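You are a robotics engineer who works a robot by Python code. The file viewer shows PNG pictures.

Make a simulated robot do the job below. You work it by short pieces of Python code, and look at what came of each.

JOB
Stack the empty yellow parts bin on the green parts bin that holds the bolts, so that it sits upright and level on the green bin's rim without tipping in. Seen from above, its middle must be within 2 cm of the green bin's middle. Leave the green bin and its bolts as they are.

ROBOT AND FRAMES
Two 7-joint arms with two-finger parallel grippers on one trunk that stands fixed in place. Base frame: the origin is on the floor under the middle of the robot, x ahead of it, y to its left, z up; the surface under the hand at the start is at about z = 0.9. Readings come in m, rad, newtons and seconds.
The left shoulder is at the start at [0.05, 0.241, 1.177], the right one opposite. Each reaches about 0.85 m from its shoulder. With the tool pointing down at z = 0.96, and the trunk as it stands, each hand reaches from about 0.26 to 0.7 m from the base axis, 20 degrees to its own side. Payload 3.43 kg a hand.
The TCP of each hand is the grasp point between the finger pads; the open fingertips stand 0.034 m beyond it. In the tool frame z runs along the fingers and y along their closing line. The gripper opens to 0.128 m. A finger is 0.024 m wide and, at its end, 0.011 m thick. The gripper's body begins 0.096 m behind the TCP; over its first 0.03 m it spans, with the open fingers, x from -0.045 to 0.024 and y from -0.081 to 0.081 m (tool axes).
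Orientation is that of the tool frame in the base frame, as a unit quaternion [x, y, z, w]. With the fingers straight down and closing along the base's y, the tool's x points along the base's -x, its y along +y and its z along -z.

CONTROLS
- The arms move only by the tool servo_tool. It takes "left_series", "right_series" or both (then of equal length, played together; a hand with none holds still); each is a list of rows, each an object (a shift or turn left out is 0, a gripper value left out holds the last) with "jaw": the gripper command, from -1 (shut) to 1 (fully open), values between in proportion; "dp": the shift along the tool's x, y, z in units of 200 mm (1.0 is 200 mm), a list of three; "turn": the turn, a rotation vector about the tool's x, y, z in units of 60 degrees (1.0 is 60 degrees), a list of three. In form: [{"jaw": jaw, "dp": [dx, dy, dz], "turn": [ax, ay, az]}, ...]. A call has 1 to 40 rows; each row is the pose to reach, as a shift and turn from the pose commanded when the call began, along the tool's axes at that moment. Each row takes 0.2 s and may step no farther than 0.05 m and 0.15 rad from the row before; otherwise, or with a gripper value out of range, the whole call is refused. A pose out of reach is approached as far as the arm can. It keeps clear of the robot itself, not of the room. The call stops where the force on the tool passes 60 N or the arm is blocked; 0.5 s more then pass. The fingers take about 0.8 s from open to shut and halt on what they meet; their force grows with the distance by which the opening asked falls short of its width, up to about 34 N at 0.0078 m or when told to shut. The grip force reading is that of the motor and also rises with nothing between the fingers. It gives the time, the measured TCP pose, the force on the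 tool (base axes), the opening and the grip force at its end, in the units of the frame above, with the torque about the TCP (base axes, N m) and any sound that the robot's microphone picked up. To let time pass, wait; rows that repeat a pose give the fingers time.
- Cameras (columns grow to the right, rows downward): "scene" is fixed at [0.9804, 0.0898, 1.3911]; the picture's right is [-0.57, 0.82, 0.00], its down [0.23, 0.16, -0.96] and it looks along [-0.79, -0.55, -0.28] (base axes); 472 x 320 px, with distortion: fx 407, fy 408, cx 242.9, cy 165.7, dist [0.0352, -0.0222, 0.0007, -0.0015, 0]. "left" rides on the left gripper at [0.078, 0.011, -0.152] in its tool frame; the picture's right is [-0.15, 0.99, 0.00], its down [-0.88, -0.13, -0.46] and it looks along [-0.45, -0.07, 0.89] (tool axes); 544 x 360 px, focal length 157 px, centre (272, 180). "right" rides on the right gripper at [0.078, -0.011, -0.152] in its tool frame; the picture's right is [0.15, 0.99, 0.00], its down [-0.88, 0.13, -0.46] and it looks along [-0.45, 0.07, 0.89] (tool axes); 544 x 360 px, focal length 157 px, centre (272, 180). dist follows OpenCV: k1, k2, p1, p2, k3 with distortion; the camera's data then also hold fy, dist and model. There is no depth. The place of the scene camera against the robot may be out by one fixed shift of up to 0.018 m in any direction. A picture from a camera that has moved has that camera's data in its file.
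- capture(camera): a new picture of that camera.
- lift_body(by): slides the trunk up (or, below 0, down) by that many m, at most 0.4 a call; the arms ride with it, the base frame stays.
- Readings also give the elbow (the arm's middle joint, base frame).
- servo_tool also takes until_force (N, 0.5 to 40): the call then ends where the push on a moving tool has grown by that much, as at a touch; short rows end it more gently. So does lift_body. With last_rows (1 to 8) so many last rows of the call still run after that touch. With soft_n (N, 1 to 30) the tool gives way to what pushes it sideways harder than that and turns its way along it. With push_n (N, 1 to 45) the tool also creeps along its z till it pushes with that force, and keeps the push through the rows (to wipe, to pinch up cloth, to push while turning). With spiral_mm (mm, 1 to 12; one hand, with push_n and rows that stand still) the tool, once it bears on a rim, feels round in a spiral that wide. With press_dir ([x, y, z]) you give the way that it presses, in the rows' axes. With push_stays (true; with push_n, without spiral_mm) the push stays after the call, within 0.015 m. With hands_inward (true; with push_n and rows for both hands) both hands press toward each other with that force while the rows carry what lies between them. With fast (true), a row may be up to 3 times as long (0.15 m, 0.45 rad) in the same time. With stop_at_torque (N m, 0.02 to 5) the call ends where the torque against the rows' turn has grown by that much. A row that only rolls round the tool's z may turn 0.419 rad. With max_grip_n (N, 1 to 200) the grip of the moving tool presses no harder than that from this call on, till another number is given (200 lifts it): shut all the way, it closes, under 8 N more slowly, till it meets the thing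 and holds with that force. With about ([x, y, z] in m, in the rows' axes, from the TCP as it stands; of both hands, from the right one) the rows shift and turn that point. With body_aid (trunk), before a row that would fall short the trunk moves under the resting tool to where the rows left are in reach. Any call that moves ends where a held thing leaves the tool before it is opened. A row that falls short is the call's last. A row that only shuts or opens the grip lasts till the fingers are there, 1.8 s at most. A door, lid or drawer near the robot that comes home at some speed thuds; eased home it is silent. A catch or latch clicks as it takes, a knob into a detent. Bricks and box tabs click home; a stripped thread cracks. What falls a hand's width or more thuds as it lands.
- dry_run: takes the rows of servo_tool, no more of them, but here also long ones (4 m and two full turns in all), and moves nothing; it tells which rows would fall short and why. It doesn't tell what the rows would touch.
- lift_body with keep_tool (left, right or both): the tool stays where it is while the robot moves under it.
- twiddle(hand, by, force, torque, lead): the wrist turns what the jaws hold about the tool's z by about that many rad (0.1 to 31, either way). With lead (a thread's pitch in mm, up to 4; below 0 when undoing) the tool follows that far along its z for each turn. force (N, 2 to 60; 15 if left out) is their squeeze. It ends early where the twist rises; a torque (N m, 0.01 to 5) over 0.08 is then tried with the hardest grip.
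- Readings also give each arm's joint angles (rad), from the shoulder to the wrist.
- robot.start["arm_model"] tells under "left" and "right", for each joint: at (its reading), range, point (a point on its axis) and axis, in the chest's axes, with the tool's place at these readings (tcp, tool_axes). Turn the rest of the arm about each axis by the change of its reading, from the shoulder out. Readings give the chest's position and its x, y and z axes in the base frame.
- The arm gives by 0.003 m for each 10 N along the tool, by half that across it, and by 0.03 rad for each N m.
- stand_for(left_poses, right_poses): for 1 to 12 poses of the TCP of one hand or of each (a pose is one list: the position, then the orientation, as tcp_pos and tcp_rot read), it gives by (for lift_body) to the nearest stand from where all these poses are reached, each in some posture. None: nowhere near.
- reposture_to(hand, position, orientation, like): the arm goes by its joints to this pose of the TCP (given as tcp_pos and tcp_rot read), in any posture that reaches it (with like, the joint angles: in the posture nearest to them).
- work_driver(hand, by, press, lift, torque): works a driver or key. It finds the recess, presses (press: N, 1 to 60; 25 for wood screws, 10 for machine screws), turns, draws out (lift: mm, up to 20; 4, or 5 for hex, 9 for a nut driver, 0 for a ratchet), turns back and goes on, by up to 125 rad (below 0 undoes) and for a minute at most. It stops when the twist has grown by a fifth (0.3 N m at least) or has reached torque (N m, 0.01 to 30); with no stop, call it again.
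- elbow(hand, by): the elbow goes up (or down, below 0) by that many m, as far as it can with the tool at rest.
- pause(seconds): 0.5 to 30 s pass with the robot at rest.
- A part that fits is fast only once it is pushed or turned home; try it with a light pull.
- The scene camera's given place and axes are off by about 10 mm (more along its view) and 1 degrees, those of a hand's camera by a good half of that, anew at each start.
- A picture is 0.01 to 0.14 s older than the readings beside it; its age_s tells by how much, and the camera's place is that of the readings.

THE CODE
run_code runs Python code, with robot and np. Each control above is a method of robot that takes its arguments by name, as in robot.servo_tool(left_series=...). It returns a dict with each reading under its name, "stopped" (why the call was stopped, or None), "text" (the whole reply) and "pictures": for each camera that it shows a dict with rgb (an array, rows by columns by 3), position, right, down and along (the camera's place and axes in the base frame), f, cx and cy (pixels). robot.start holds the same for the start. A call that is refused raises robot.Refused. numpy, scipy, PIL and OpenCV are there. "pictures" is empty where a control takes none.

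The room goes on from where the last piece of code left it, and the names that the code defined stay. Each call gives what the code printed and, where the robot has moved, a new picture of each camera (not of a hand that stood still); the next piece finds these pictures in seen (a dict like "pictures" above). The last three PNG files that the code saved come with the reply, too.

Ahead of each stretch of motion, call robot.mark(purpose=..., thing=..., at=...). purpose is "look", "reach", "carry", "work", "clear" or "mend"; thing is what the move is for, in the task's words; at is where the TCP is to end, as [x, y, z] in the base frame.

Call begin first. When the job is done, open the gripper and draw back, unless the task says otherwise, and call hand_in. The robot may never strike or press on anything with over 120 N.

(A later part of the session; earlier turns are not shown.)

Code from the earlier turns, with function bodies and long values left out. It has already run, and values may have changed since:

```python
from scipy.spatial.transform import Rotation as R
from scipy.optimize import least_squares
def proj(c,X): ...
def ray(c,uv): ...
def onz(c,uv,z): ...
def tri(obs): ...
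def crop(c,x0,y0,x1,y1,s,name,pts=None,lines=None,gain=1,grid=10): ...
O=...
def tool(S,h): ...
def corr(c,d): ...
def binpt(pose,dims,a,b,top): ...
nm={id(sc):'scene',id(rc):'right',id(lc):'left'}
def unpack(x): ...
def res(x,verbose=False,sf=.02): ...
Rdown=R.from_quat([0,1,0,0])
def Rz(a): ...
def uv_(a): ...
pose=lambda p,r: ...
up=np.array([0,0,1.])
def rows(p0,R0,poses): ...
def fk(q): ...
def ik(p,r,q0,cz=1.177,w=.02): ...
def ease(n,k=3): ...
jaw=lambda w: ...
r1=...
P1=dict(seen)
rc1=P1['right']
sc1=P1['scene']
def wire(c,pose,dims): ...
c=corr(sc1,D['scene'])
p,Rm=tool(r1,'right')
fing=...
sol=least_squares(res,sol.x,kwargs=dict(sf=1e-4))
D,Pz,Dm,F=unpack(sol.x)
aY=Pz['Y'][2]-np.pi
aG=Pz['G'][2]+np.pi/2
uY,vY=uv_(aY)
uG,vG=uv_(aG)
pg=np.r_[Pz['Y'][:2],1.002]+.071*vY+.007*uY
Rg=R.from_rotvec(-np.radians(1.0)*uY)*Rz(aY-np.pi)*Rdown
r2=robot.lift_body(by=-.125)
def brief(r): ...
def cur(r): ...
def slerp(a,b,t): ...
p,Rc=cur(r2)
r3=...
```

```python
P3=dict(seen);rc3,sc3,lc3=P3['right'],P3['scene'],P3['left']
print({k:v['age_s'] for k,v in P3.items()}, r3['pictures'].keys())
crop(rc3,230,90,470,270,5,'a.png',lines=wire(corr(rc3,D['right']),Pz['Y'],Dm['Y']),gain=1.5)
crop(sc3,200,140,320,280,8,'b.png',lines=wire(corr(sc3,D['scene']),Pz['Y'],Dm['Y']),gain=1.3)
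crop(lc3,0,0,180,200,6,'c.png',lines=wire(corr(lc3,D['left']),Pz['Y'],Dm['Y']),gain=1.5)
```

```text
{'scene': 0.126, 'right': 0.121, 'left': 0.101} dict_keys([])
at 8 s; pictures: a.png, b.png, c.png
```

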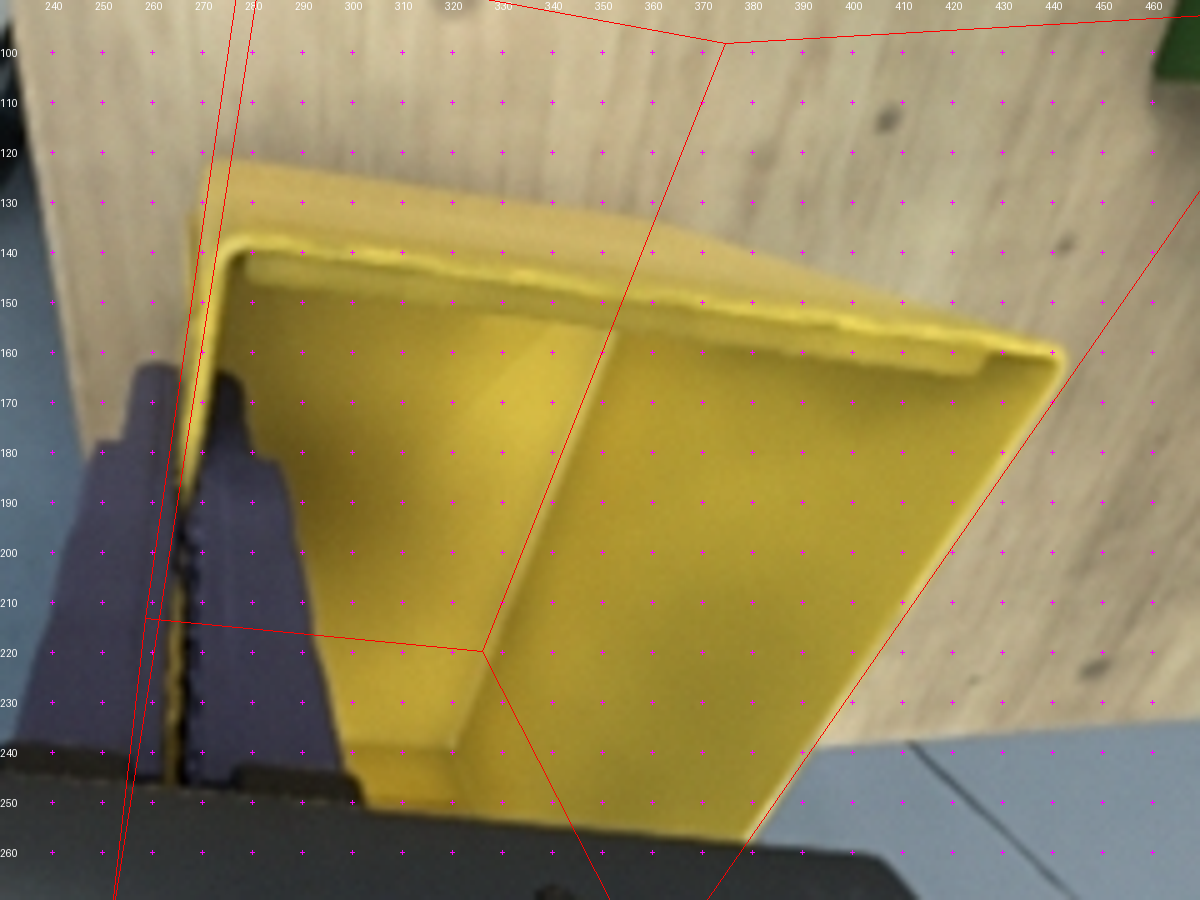

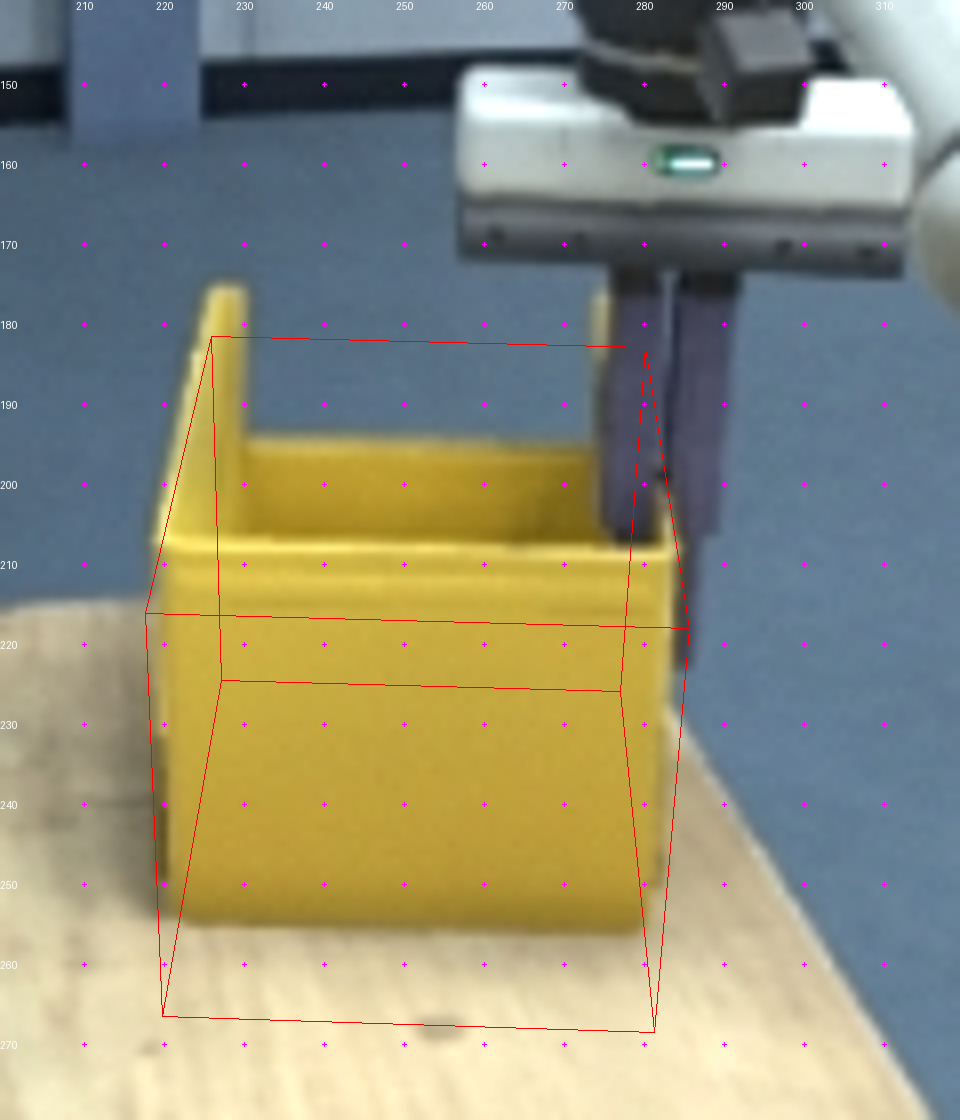

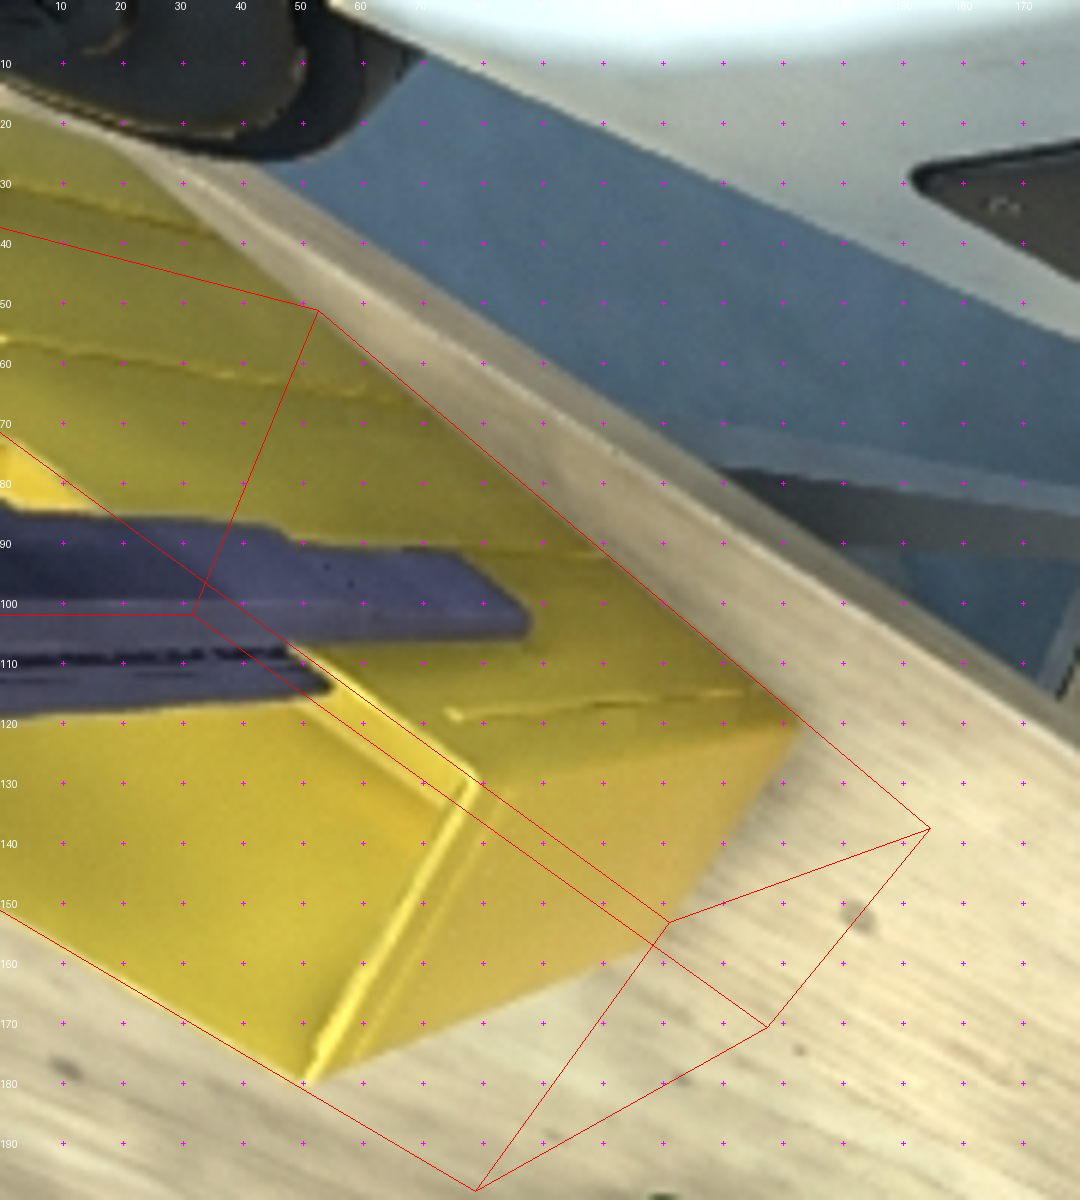

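```python
def loc(a,b,t,dims=None):
    L,W,H,zt,dl,dw=Dm['Y'] if dims is None else dims
    return np.array([a*(L/2-(0 if t else dl)),b*(W/2-(0 if t else dw)),H*t])
def fit6(obs,p,r):
    def f(x):
        rr=R.from_rotvec(x[3:])*r
        return np.concatenate([proj(c,p+x[:3]+rr.apply(loc(*k)))[0]-uv-.5 for c,k,uv in obs])
    s=least_squares(f,np.zeros(6));print('res',s.fun.round(1))
    return p+s.x[:3],R.from_rotvec(s.x[3:])*r
def wire6(c,p,r,dims=None):
    C=[(-1,-1),(1,-1),(1,1),(-1,1),(-1,-1)];Ls=[]
    for t in(0,1): Ls.append(proj(c,[p+r.apply(loc(a,b,t,dims)) for a,b in C])-.5)
    for a,b in C[:4]: Ls.append(proj(c,[p+r.apply(loc(a,b,t,dims)) for t in(0,1)])-.5)
    return Ls
cs,cr,cl=corr(sc3,D['scene']),corr(rc3,D['right']),corr(lc3,D['left'])
obs=[(cs,(-1,-1,1),(283.5,208)),(cs,(-1,1,1),(218.5,206.5)),(cs,(1,1,1),(225.5,175.3)),(cs,(-1,-1,0),(280.3,256.3)),(cs,(-1,1,0),(220.7,254.7)),
(cr,(-1,-1,1),(272.5,135.5)),(cr,(-1,1,1),(444.5,158.5)),(cr,(-1,-1,0),(271,120.7)),
(cl,(-1,-1,1),(80,129)),(cl,(-1,1,1),(51,180.5)),(cl,(-1,-1,0),(133.5,119.5))]
pY,RY=fit6(obs,np.r_[Pz['Y'][:2],Dm['Y'][3]],Rz(Pz['Y'][2]))
print(pY,RY.as_euler('ZYX',degrees=True),(pY-np.r_[Pz['Y'][:2],0])@uY,(pY-np.r_[Pz['Y'][:2],0])@vY)
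p,Rc=cur(r3);print('tcp in bin',RY.inv().apply(p-pY))
c2=robot.capture(camera='right');brief(c2)
print(np.abs(c2['pictures']['right']['rgb'].astype(int)-rc3['rgb']).mean())
crop(c2['pictures']['right'],230,0,544,270,4,'a.png',lines=wire6(cr,pY,RY)+wire(cr,Pz['G'],Dm['G'])[:1],gain=1.5,grid=20)
crop(sc3,0,140,320,320,4,'b.png',lines=wire6(cs,pY,RY)+wire(cs,Pz['G'],Dm['G']),gain=1.3,grid=20)
```

```text
res [ 0.9  0.9  1.5  1.1  0.9  0.3  0.1  0.6  1.5  0.9  0.2  0.5  0.9  0.8  0.2  1.5 -0.2  0.8  0.5  0.7  0.9  0.5]
[ 0.1603 -0.4418  0.902 ] [-146.8844   -0.3299   -0.1824] -0.05214086324393421 -0.0006443391088667459
tcp in bin [-0.0598 -0.0698  0.1002]
{'stopped': None}
4.258615876906318
at 8 s; pictures: a.png, b.png
```

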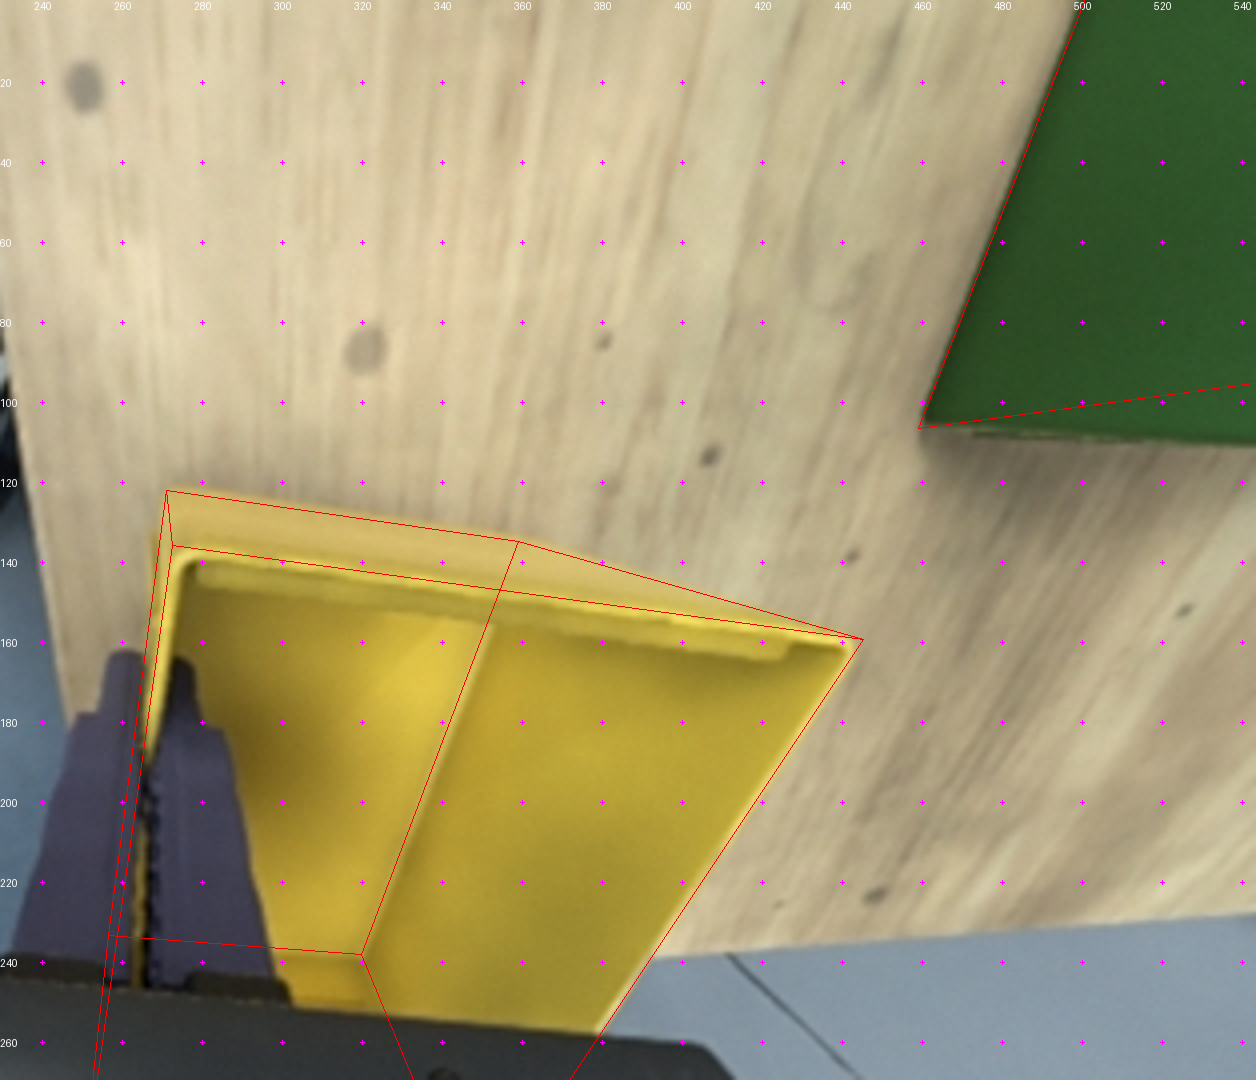

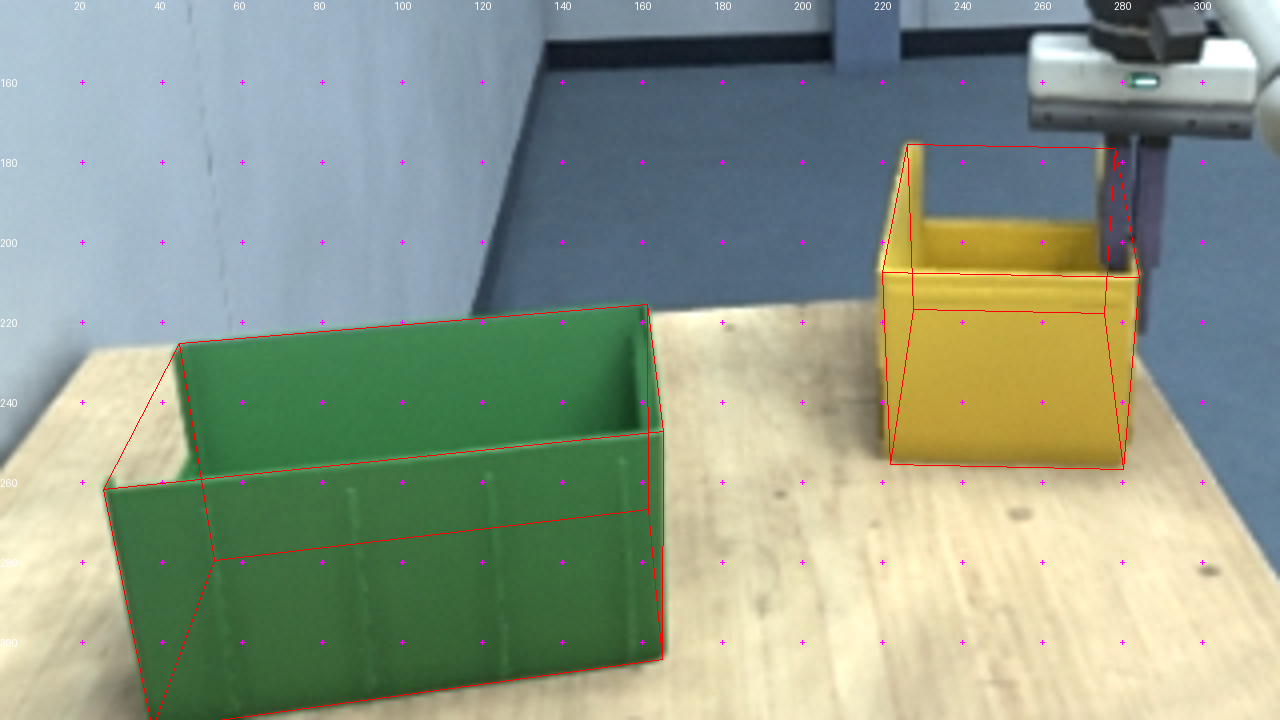

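```python
relp=Rc.inv().apply(pY-p);relR=Rc.inv()*RY
zr=Dm['G'][3]+.1235
def place_pose(relp,relR,dz=0):
    RYt=Rz(aG-np.pi);Rt=RYt*relR.inv()
    return np.r_[Pz['G'][:2],zr+dz]-Rt.apply(relp),Rt
pp,Rp=place_pose(relp,relR);print(pp)
robot.mark(purpose='carry',thing='yellow parts bin',at=list(map(float,pp)))
r4=robot.lift_body(by=.16);print(r4['text'])
```

```text
[ 0.5295 -0.4485  1.1258]
time_s: 10.8
left_tcp_pos: [0.3062, -0.009, 1.297]
left_tcp_rot: [0.0, 1.0, -0.001, 0.0]
left_ft_force: [-1.3, -0.3, 0.1]
left_moment: [-0.02, 0.03, 0.0]
left_opening: 0.1281
left_finger_force: 0.1
left_joint angles: [2.365, 0.161, -1.431, 1.457, -0.787, 1.862, -1.663]
left_elbow: [0.2654, 0.2715, 1.433]
right_tcp_pos: [0.1715, -0.3487, 1.1608]
right_tcp_rot: [0.96, 0.281, 0.004, 0.008]
right_ft_force: [0.1, -0.9, -2.9]
right_moment: [0.3, -0.03, -0.01]
right_opening: 0.003
right_finger_force: 34.2
right_joint angles: [0.899, 2.314, -0.244, 2.447, -0.707, 1.66, -0.091]
right_elbow: [-0.1015, -0.4704, 1.3565]
trunk travel left (down, up): [-0.383, 0.018]
chest position: [-0.0002, 0.0001, 1.2105]
chest axes: [[1.0, 0.0, -0.0002], [0.0, 1.0, 0.0002], [0.0002, -0.0002, 1.0]]
at 11 s; pictures: scene, right, left
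```

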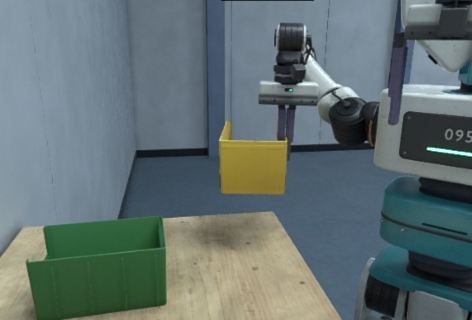

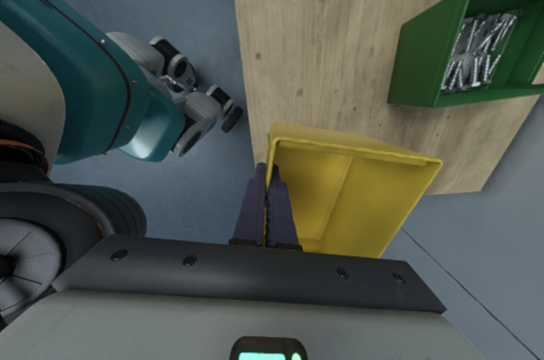

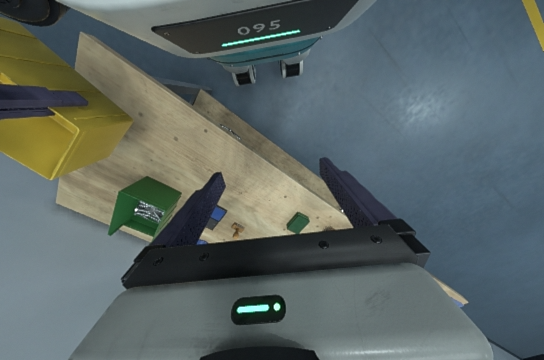

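```python
P4=dict(seen);p,Rc=cur(r4)
cs,cr,cl=[corr(P4[k],D[k]) for k in('scene','right','left')]
pY4,RY4=p+Rc.apply(relp),Rc*relR;print(pY4,RY4.as_euler('ZYX',degrees=True))
crop(P4['right'],230,0,544,270,4,'a.png',lines=wire6(cr,pY4,RY4)+wire(cr,Pz['G'],Dm['G']),gain=1.5,grid=20)
crop(P4['scene'],200,100,320,210,9,'b.png',lines=wire6(cs,pY4,RY4),gain=1.2)
crop(P4['left'],0,60,260,260,5,'c.png',lines=wire6(cl,pY4,RY4)+wire(cl,Pz['G'],Dm['G']),gain=1.5,grid=20)
```

```text
[ 0.1583 -0.4392  1.0602] [-147.1336   -0.2291   -0.5126]
at 11 s; pictures: a.png, b.png, c.png
```

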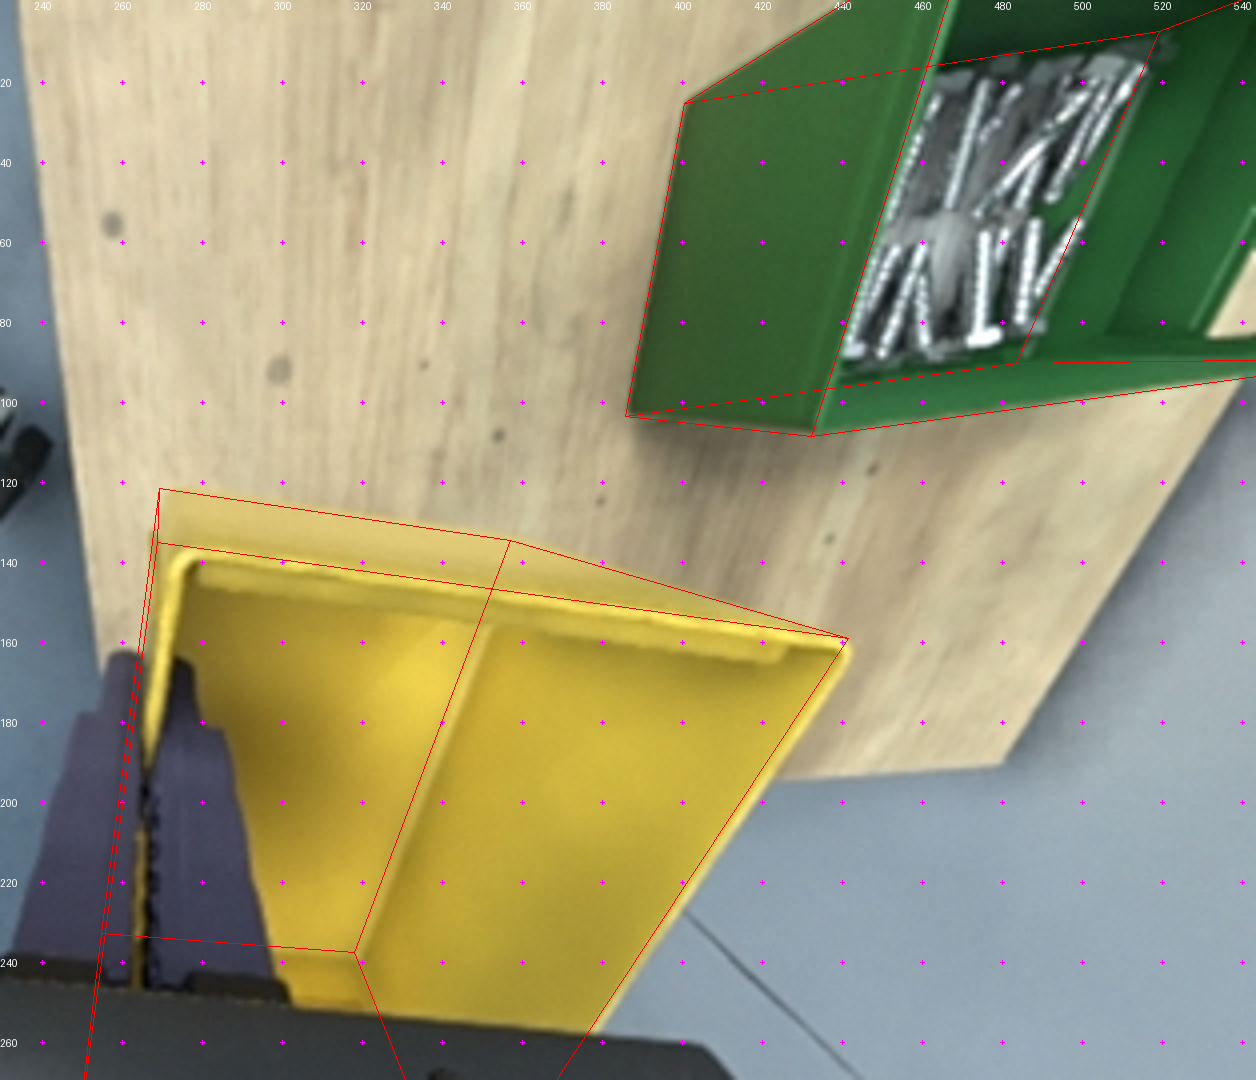

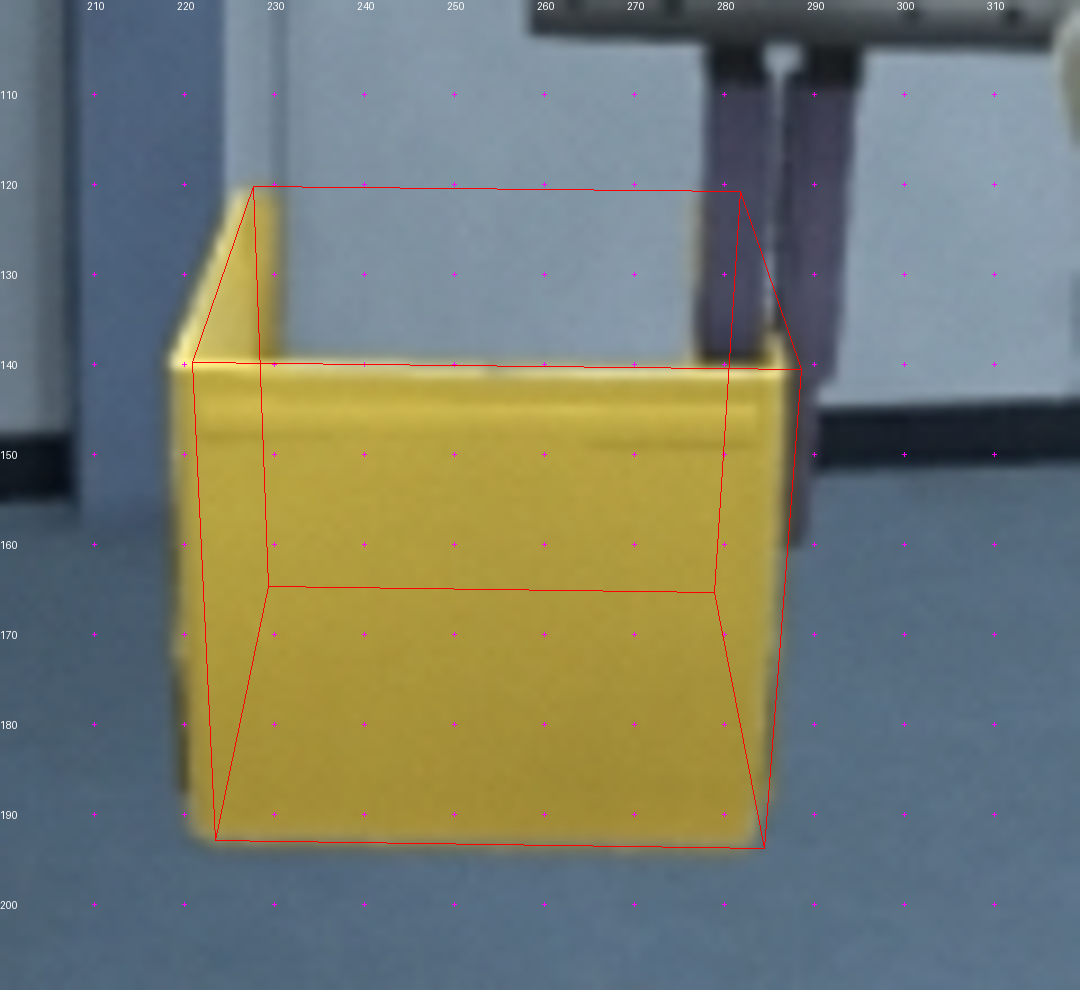

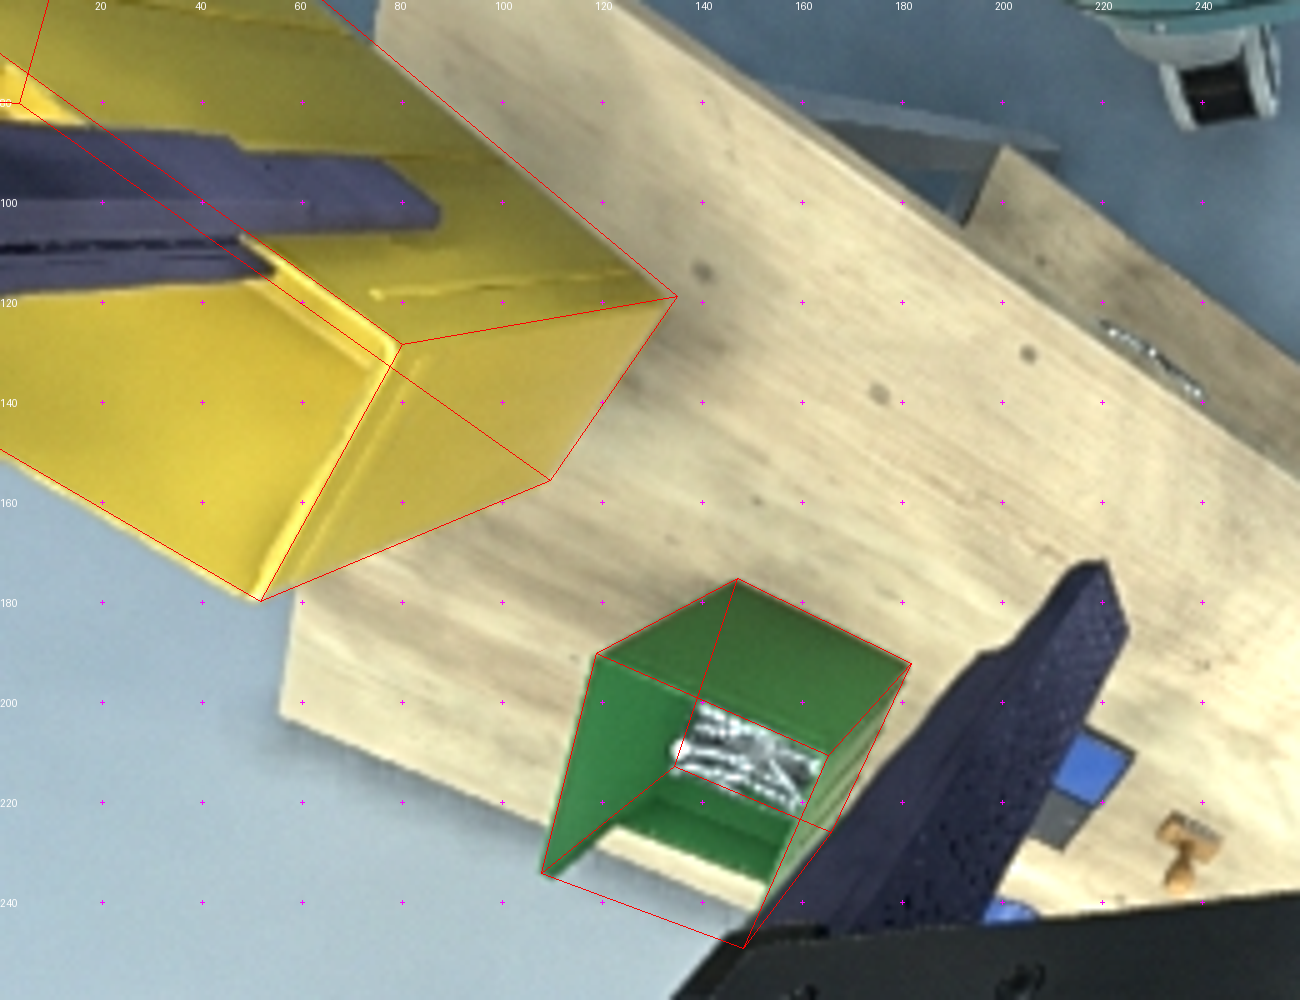

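```python
tb=RY4.inv().apply(p-pY4);tb[1]=-.0713
relR=Rc.inv()*R.from_euler('ZYX',[-147.2,-.15,-.6],degrees=True)
relp=-relR.apply(tb)
pp,Rp=place_pose(relp,relR);hov=pp+.02*up;print(pp)
L=[]
for t in ease(15,4):
    q=p+(hov-p)*t;q[2]=p[2]+(hov[2]-p[2])*t**4
    L.append((q,slerp(Rc,Rp,t)))
rw=rows(p,Rc,L)
t=robot.dry_run(right_series=rw+rows(p,Rc,[(pp-.005*up,Rp),(pp+.1*up,Rp)]))['text'];print(t)
if t.startswith('every'):
    robot.mark(purpose='carry',thing='yellow parts bin',at=list(map(float,pp)))
    r5=robot.servo_tool(right_series=rw);print(r5['text'])
```

```text
[ 0.5284 -0.4475  1.1258]
every row is in reach
time_s: 14.5
left_tcp_pos: [0.3063, -0.0091, 1.2974]
left_tcp_rot: [0.0, 1.0, -0.001, 0.0]
left_ft_force: [0.5, -0.2, 0.0]
left_moment: [0.0, -0.01, -0.03]
left_opening: 0.1281
left_finger_force: 0.1
left_joint angles: [2.365, 0.161, -1.431, 1.456, -0.787, 1.864, -1.665]
left_elbow: [0.2654, 0.2715, 1.433]
right_tcp_pos: [0.5289, -0.448, 1.1462]
right_tcp_rot: [0.914, 0.406, 0.007, 0.013]
right_ft_force: [0.4, -0.7, -4.0]
right_moment: [0.3, 0.04, -0.03]
right_opening: 0.003
right_finger_force: 33.7
right_joint angles: [-0.724, 2.426, 0.515, 1.091, -0.876, 1.511, -0.808]
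right_elbow: [0.2229, -0.4367, 1.3812]
right joints allow a turn about the tool's z of: [3.84, -2.269]
trunk travel left (down, up): [-0.383, 0.018]
chest position: [0.0, 0.0, 1.2104]
chest axes: [[1.0, 0.0, -0.0003], [0.0, 1.0, 0.0003], [0.0003, -0.0003, 1.0]]
at 14 s; pictures: scene, right
```

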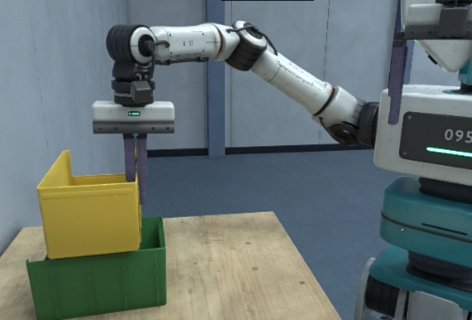

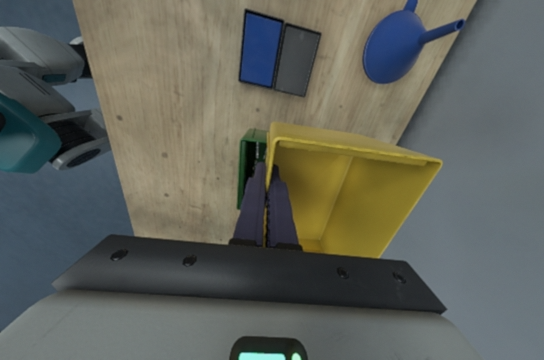

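```python
P5=dict(seen);P5['left']=robot.capture(camera='left')['pictures']['left'];p,Rc=cur(r5)
cs,cr,cl=[corr(P5[k],D[k]) for k in('scene','right','left')]
pY5,RY5=p+Rc.apply(relp),Rc*relR;print(pY5,RY5.as_euler('ZYX',degrees=True))
crop(P5['right'],220,100,460,270,5,'a.png',lines=wire6(cr,pY5,RY5)+wire(cr,Pz['G'],Dm['G']),gain=1.5,grid=10)
crop(P5['scene'],10,140,190,320,6,'b.png',lines=wire6(cs,pY5,RY5)+wire(cs,Pz['G'],Dm['G']),gain=1.2)
crop(P5['left'],70,160,200,280,8,'c.png',lines=wire6(cl,pY5,RY5)+wire(cl,Pz['G'],Dm['G']),gain=1.5,grid=10)
```

```text
[ 0.5419 -0.5405  1.0463] [-131.9323   -0.206     0.0783]
at 14 s; pictures: a.png, b.png, c.png
```

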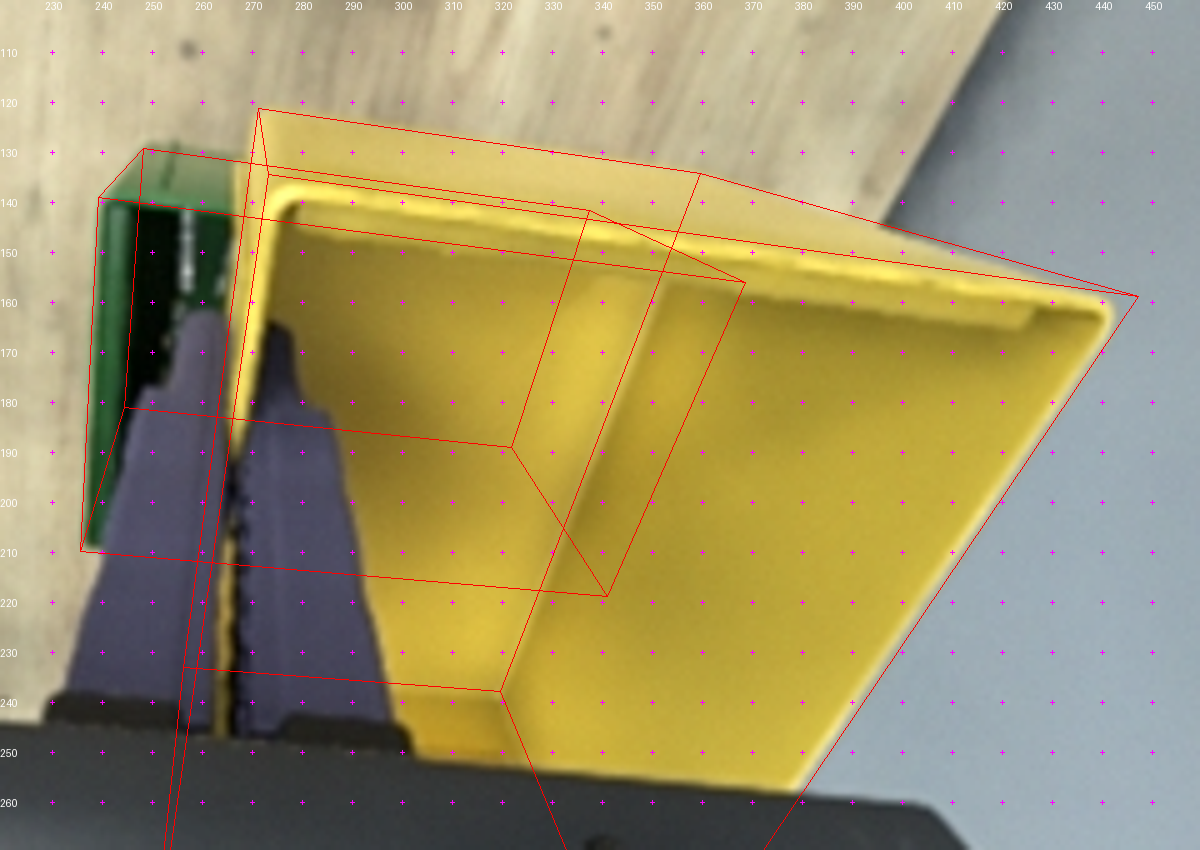

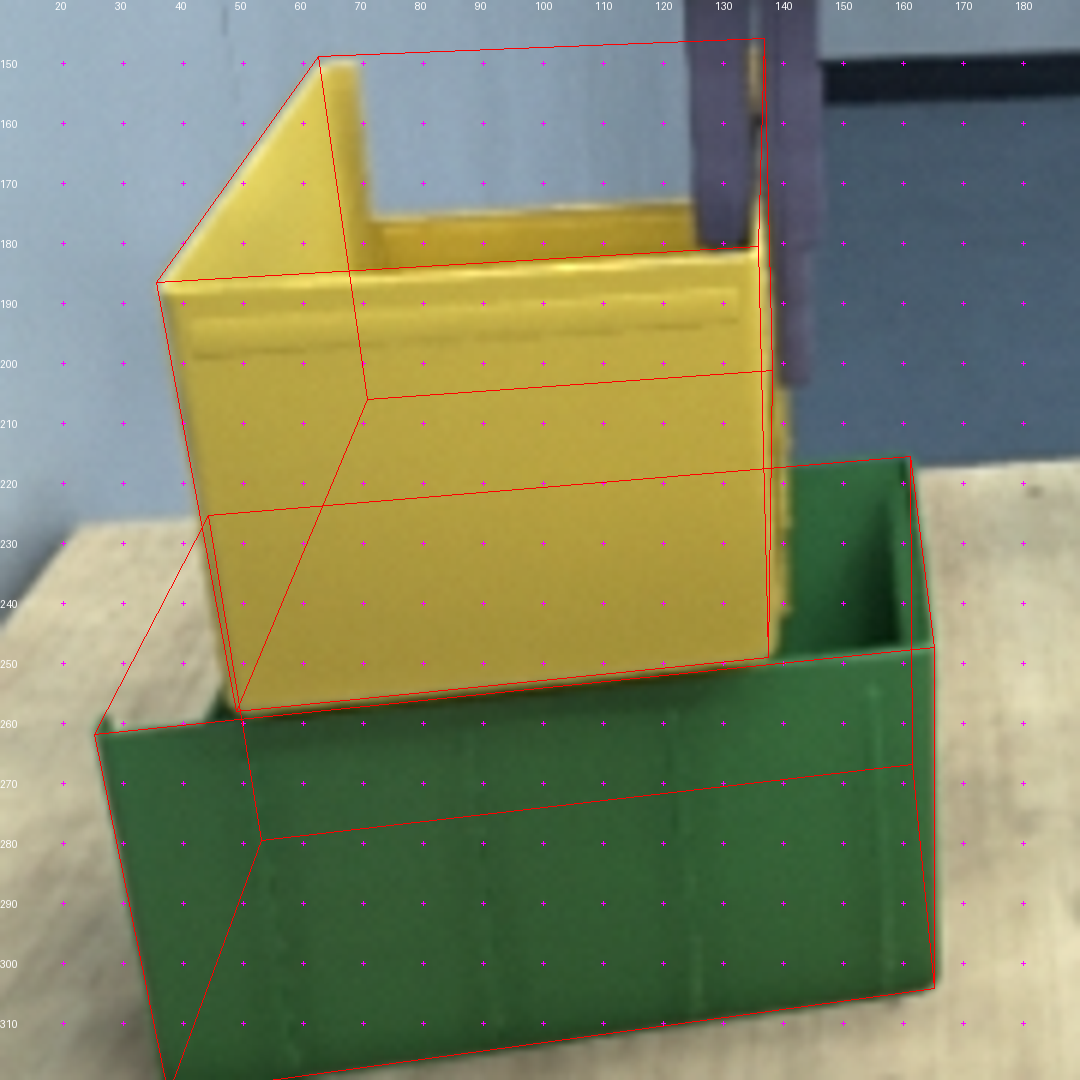

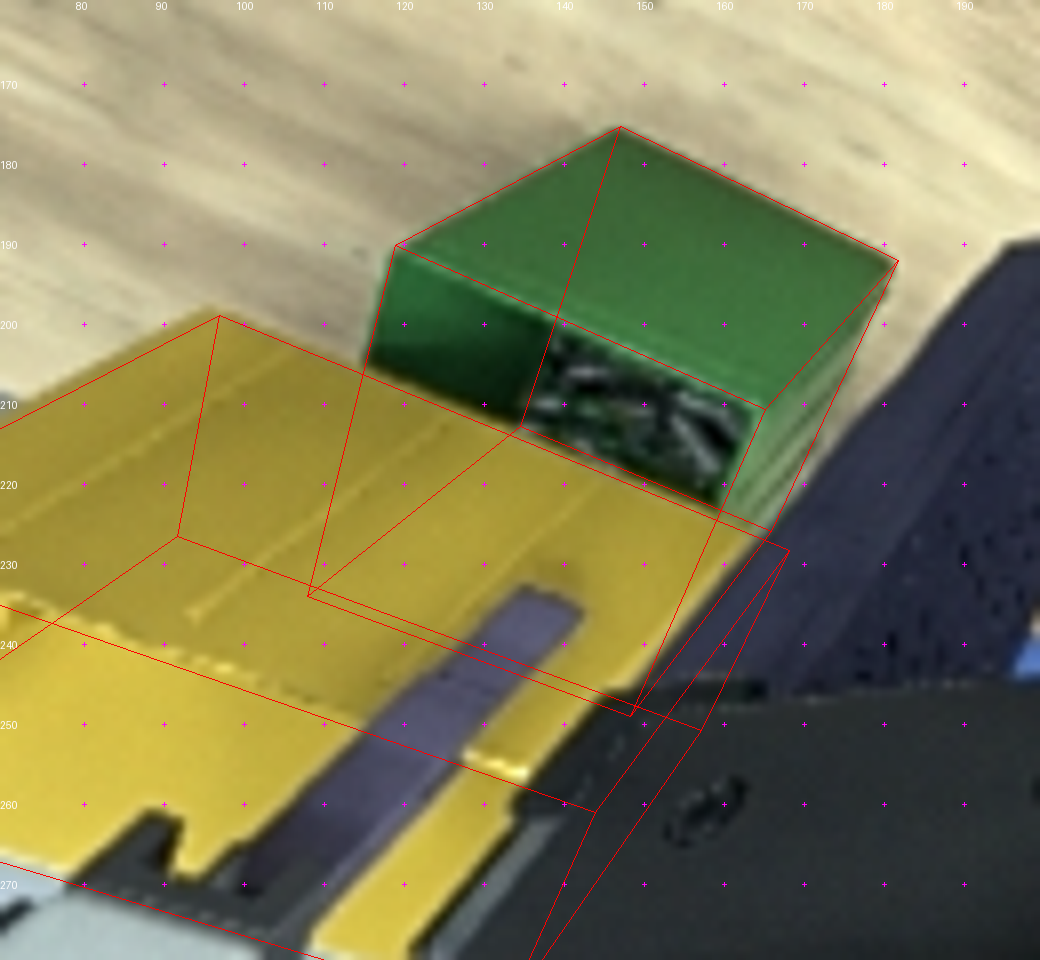

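```python
robot.mark(purpose='carry',thing='yellow parts bin',at=list(map(float,pp)))
zs=[.005,.010,.014,.017]+list(np.arange(.0185,.0285,.0012))
r6=robot.servo_tool(right_series=rows(p,Rc,[(p-z*up,Rc) for z in zs]),until_force=3.0);print(r6['text'])
```

```text
time_s: 16.6
left_tcp_pos: [0.306, -0.0091, 1.2974]
left_tcp_rot: [0.0, 1.0, -0.001, 0.0]
left_ft_force: [-0.7, -0.8, -0.5]
left_moment: [-0.04, -0.01, -0.01]
left_opening: 0.1281
left_finger_force: 0.0
left_joint angles: [2.365, 0.161, -1.431, 1.456, -0.787, 1.862, -1.665]
left_elbow: [0.2654, 0.2715, 1.433]
right_tcp_pos: [0.5286, -0.4484, 1.1274]
right_tcp_rot: [0.914, 0.406, 0.006, 0.014]
right_ft_force: [0.1, -0.7, -2.2]
right_moment: [0.28, -0.04, -0.01]
right_opening: 0.003
right_finger_force: 34.2
right_joint angles: [-0.74, 2.412, 0.504, 1.127, -0.885, 1.468, -0.794]
right_elbow: [0.2207, -0.4412, 1.3745]
right joints allow a turn about the tool's z of: [3.84, -2.269]
trunk travel left (down, up): [-0.383, 0.018]
chest position: [-0.0002, 0.0001, 1.2105]
chest axes: [[1.0, 0.0, -0.0001], [0.0, 1.0, 0.0002], [0.0001, -0.0002, 1.0]]
stopped in row 8 (right hand): the force on the tool changed by as much as was asked; the commanded pose now lies on the row's line, as far along as the tool got
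at 17 s; pictures: scene, right
```

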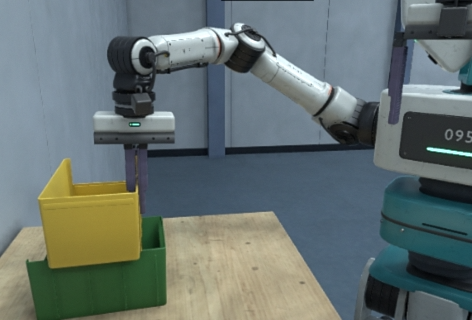

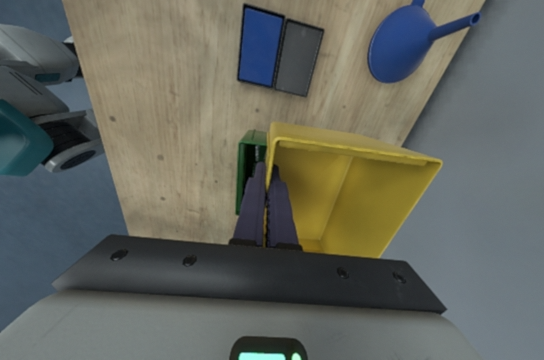

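```python
p,Rc=cur(r6)
r7=robot.servo_tool(right_series=rows(p,Rc,[(p-z*up,Rc) for z in(.0007,.0014,.0014,.0014)]));brief(r7)
```

```text
{'stopped': None, 'time_s': 17.4, 'right_tcp_pos': [0.5286, -0.4482, 1.1273], 'right_tcp_rot': [0.914, 0.406, 0.006, 0.014], 'right_ft_force': [0.9, -0.5, -0.2], 'right_moment': [0.21, 0.01, -0.02], 'right_opening': 0.003, 'right_finger_force': 34.1, 'right_joint angles': [-0.738, 2.412, 0.504, 1.129, -0.885, 1.466, -0.792], 'chest position': [-0.0003, 0.0002, 1.2105]}
at 17 s; pictures: scene
```

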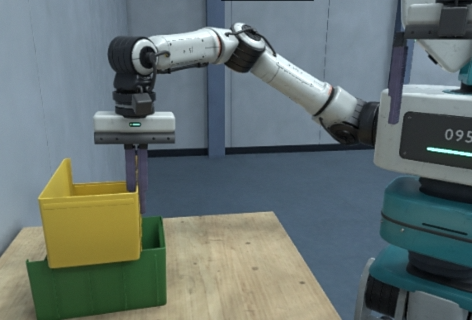

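```python
p,Rc=cur(r7);j=jaw(.05)
L=[(p,Rc,j)]+[(p+z*up+b*vG,Rc,j) for z,b in((.012,0),(.036,0),(.064,0),(.088,.006),(.104,.025),(.112,.055),(.115,.085),(.115,.1))]
rw=rows(p,Rc,L);t=robot.dry_run(right_series=rw)['text'];print(t)
if t.startswith('every'):
    robot.mark(purpose='clear',thing='yellow parts bin',at=list(map(float,L[-1][0])))
    r8=robot.servo_tool(right_series=rw);print(r8['text'])
```

```text
every row is in reach
time_s: 20.3
left_tcp_pos: [0.3059, -0.009, 1.2974]
left_tcp_rot: [0.0, 1.0, -0.001, 0.0]
left_ft_force: [0.4, 0.4, 0.4]
left_moment: [0.0, 0.02, 0.01]
left_opening: 0.1281
left_finger_force: 0.1
left_joint angles: [2.365, 0.161, -1.431, 1.456, -0.787, 1.862, -1.665]
left_elbow: [0.2654, 0.2715, 1.433]
right_tcp_pos: [0.4535, -0.3838, 1.241]
right_tcp_rot: [0.914, 0.406, 0.007, 0.013]
right_ft_force: [0.3, 1.0, -0.4]
right_moment: [-0.02, -0.02, 0.02]
right_opening: 0.0504
right_finger_force: 0.1
right_joint angles: [-0.382, 2.44, 0.504, 1.361, -0.81, 1.665, -0.609]
right_elbow: [0.1565, -0.4366, 1.4327]
right joints allow a turn about the tool's z of: [3.665, -2.443]
trunk travel left (down, up): [-0.383, 0.018]
chest position: [-0.0002, 0.0003, 1.2105]
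chest axes: [[1.0, 0.0, -0.0001], [0.0, 1.0, 0.0], [0.0001, 0.0, 1.0]]
at 20 s; pictures: scene, right
```

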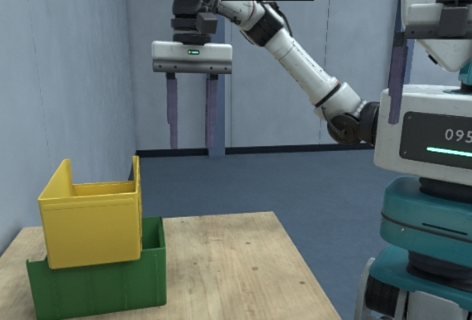

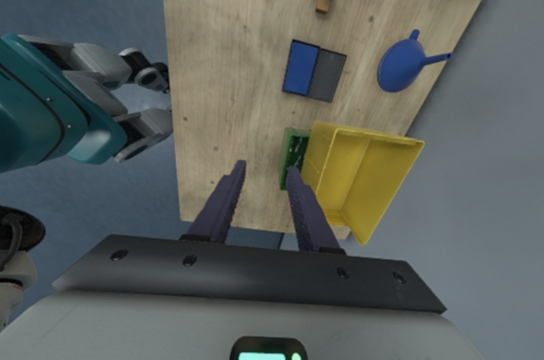

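```python
P8={k:robot.capture(camera=k)['pictures'][k] for k in('scene','right','left')}
cs,cr,cl=[corr(P8[k],D[k]) for k in('scene','right','left')]
pI,RI=np.r_[Pz['G'][:2],zr],Rz(aG-np.pi)
crop(P8['right'],265,105,445,260,6,'a.png',lines=wire6(cr,pI,RI)+wire(cr,Pz['G'],Dm['G']),gain=1.5,grid=10)
crop(P8['scene'],10,140,190,320,6,'b.png',lines=wire6(cs,pI,RI)+wire(cs,Pz['G'],Dm['G']),gain=1.2)
crop(P8['left'],50,160,200,280,7,'c.png',lines=wire6(cl,pI,RI)+wire(cl,Pz['G'],Dm['G']),gain=1.5,grid=10)
```

```text
at 20 s; pictures: a.png, b.png, c.png
```

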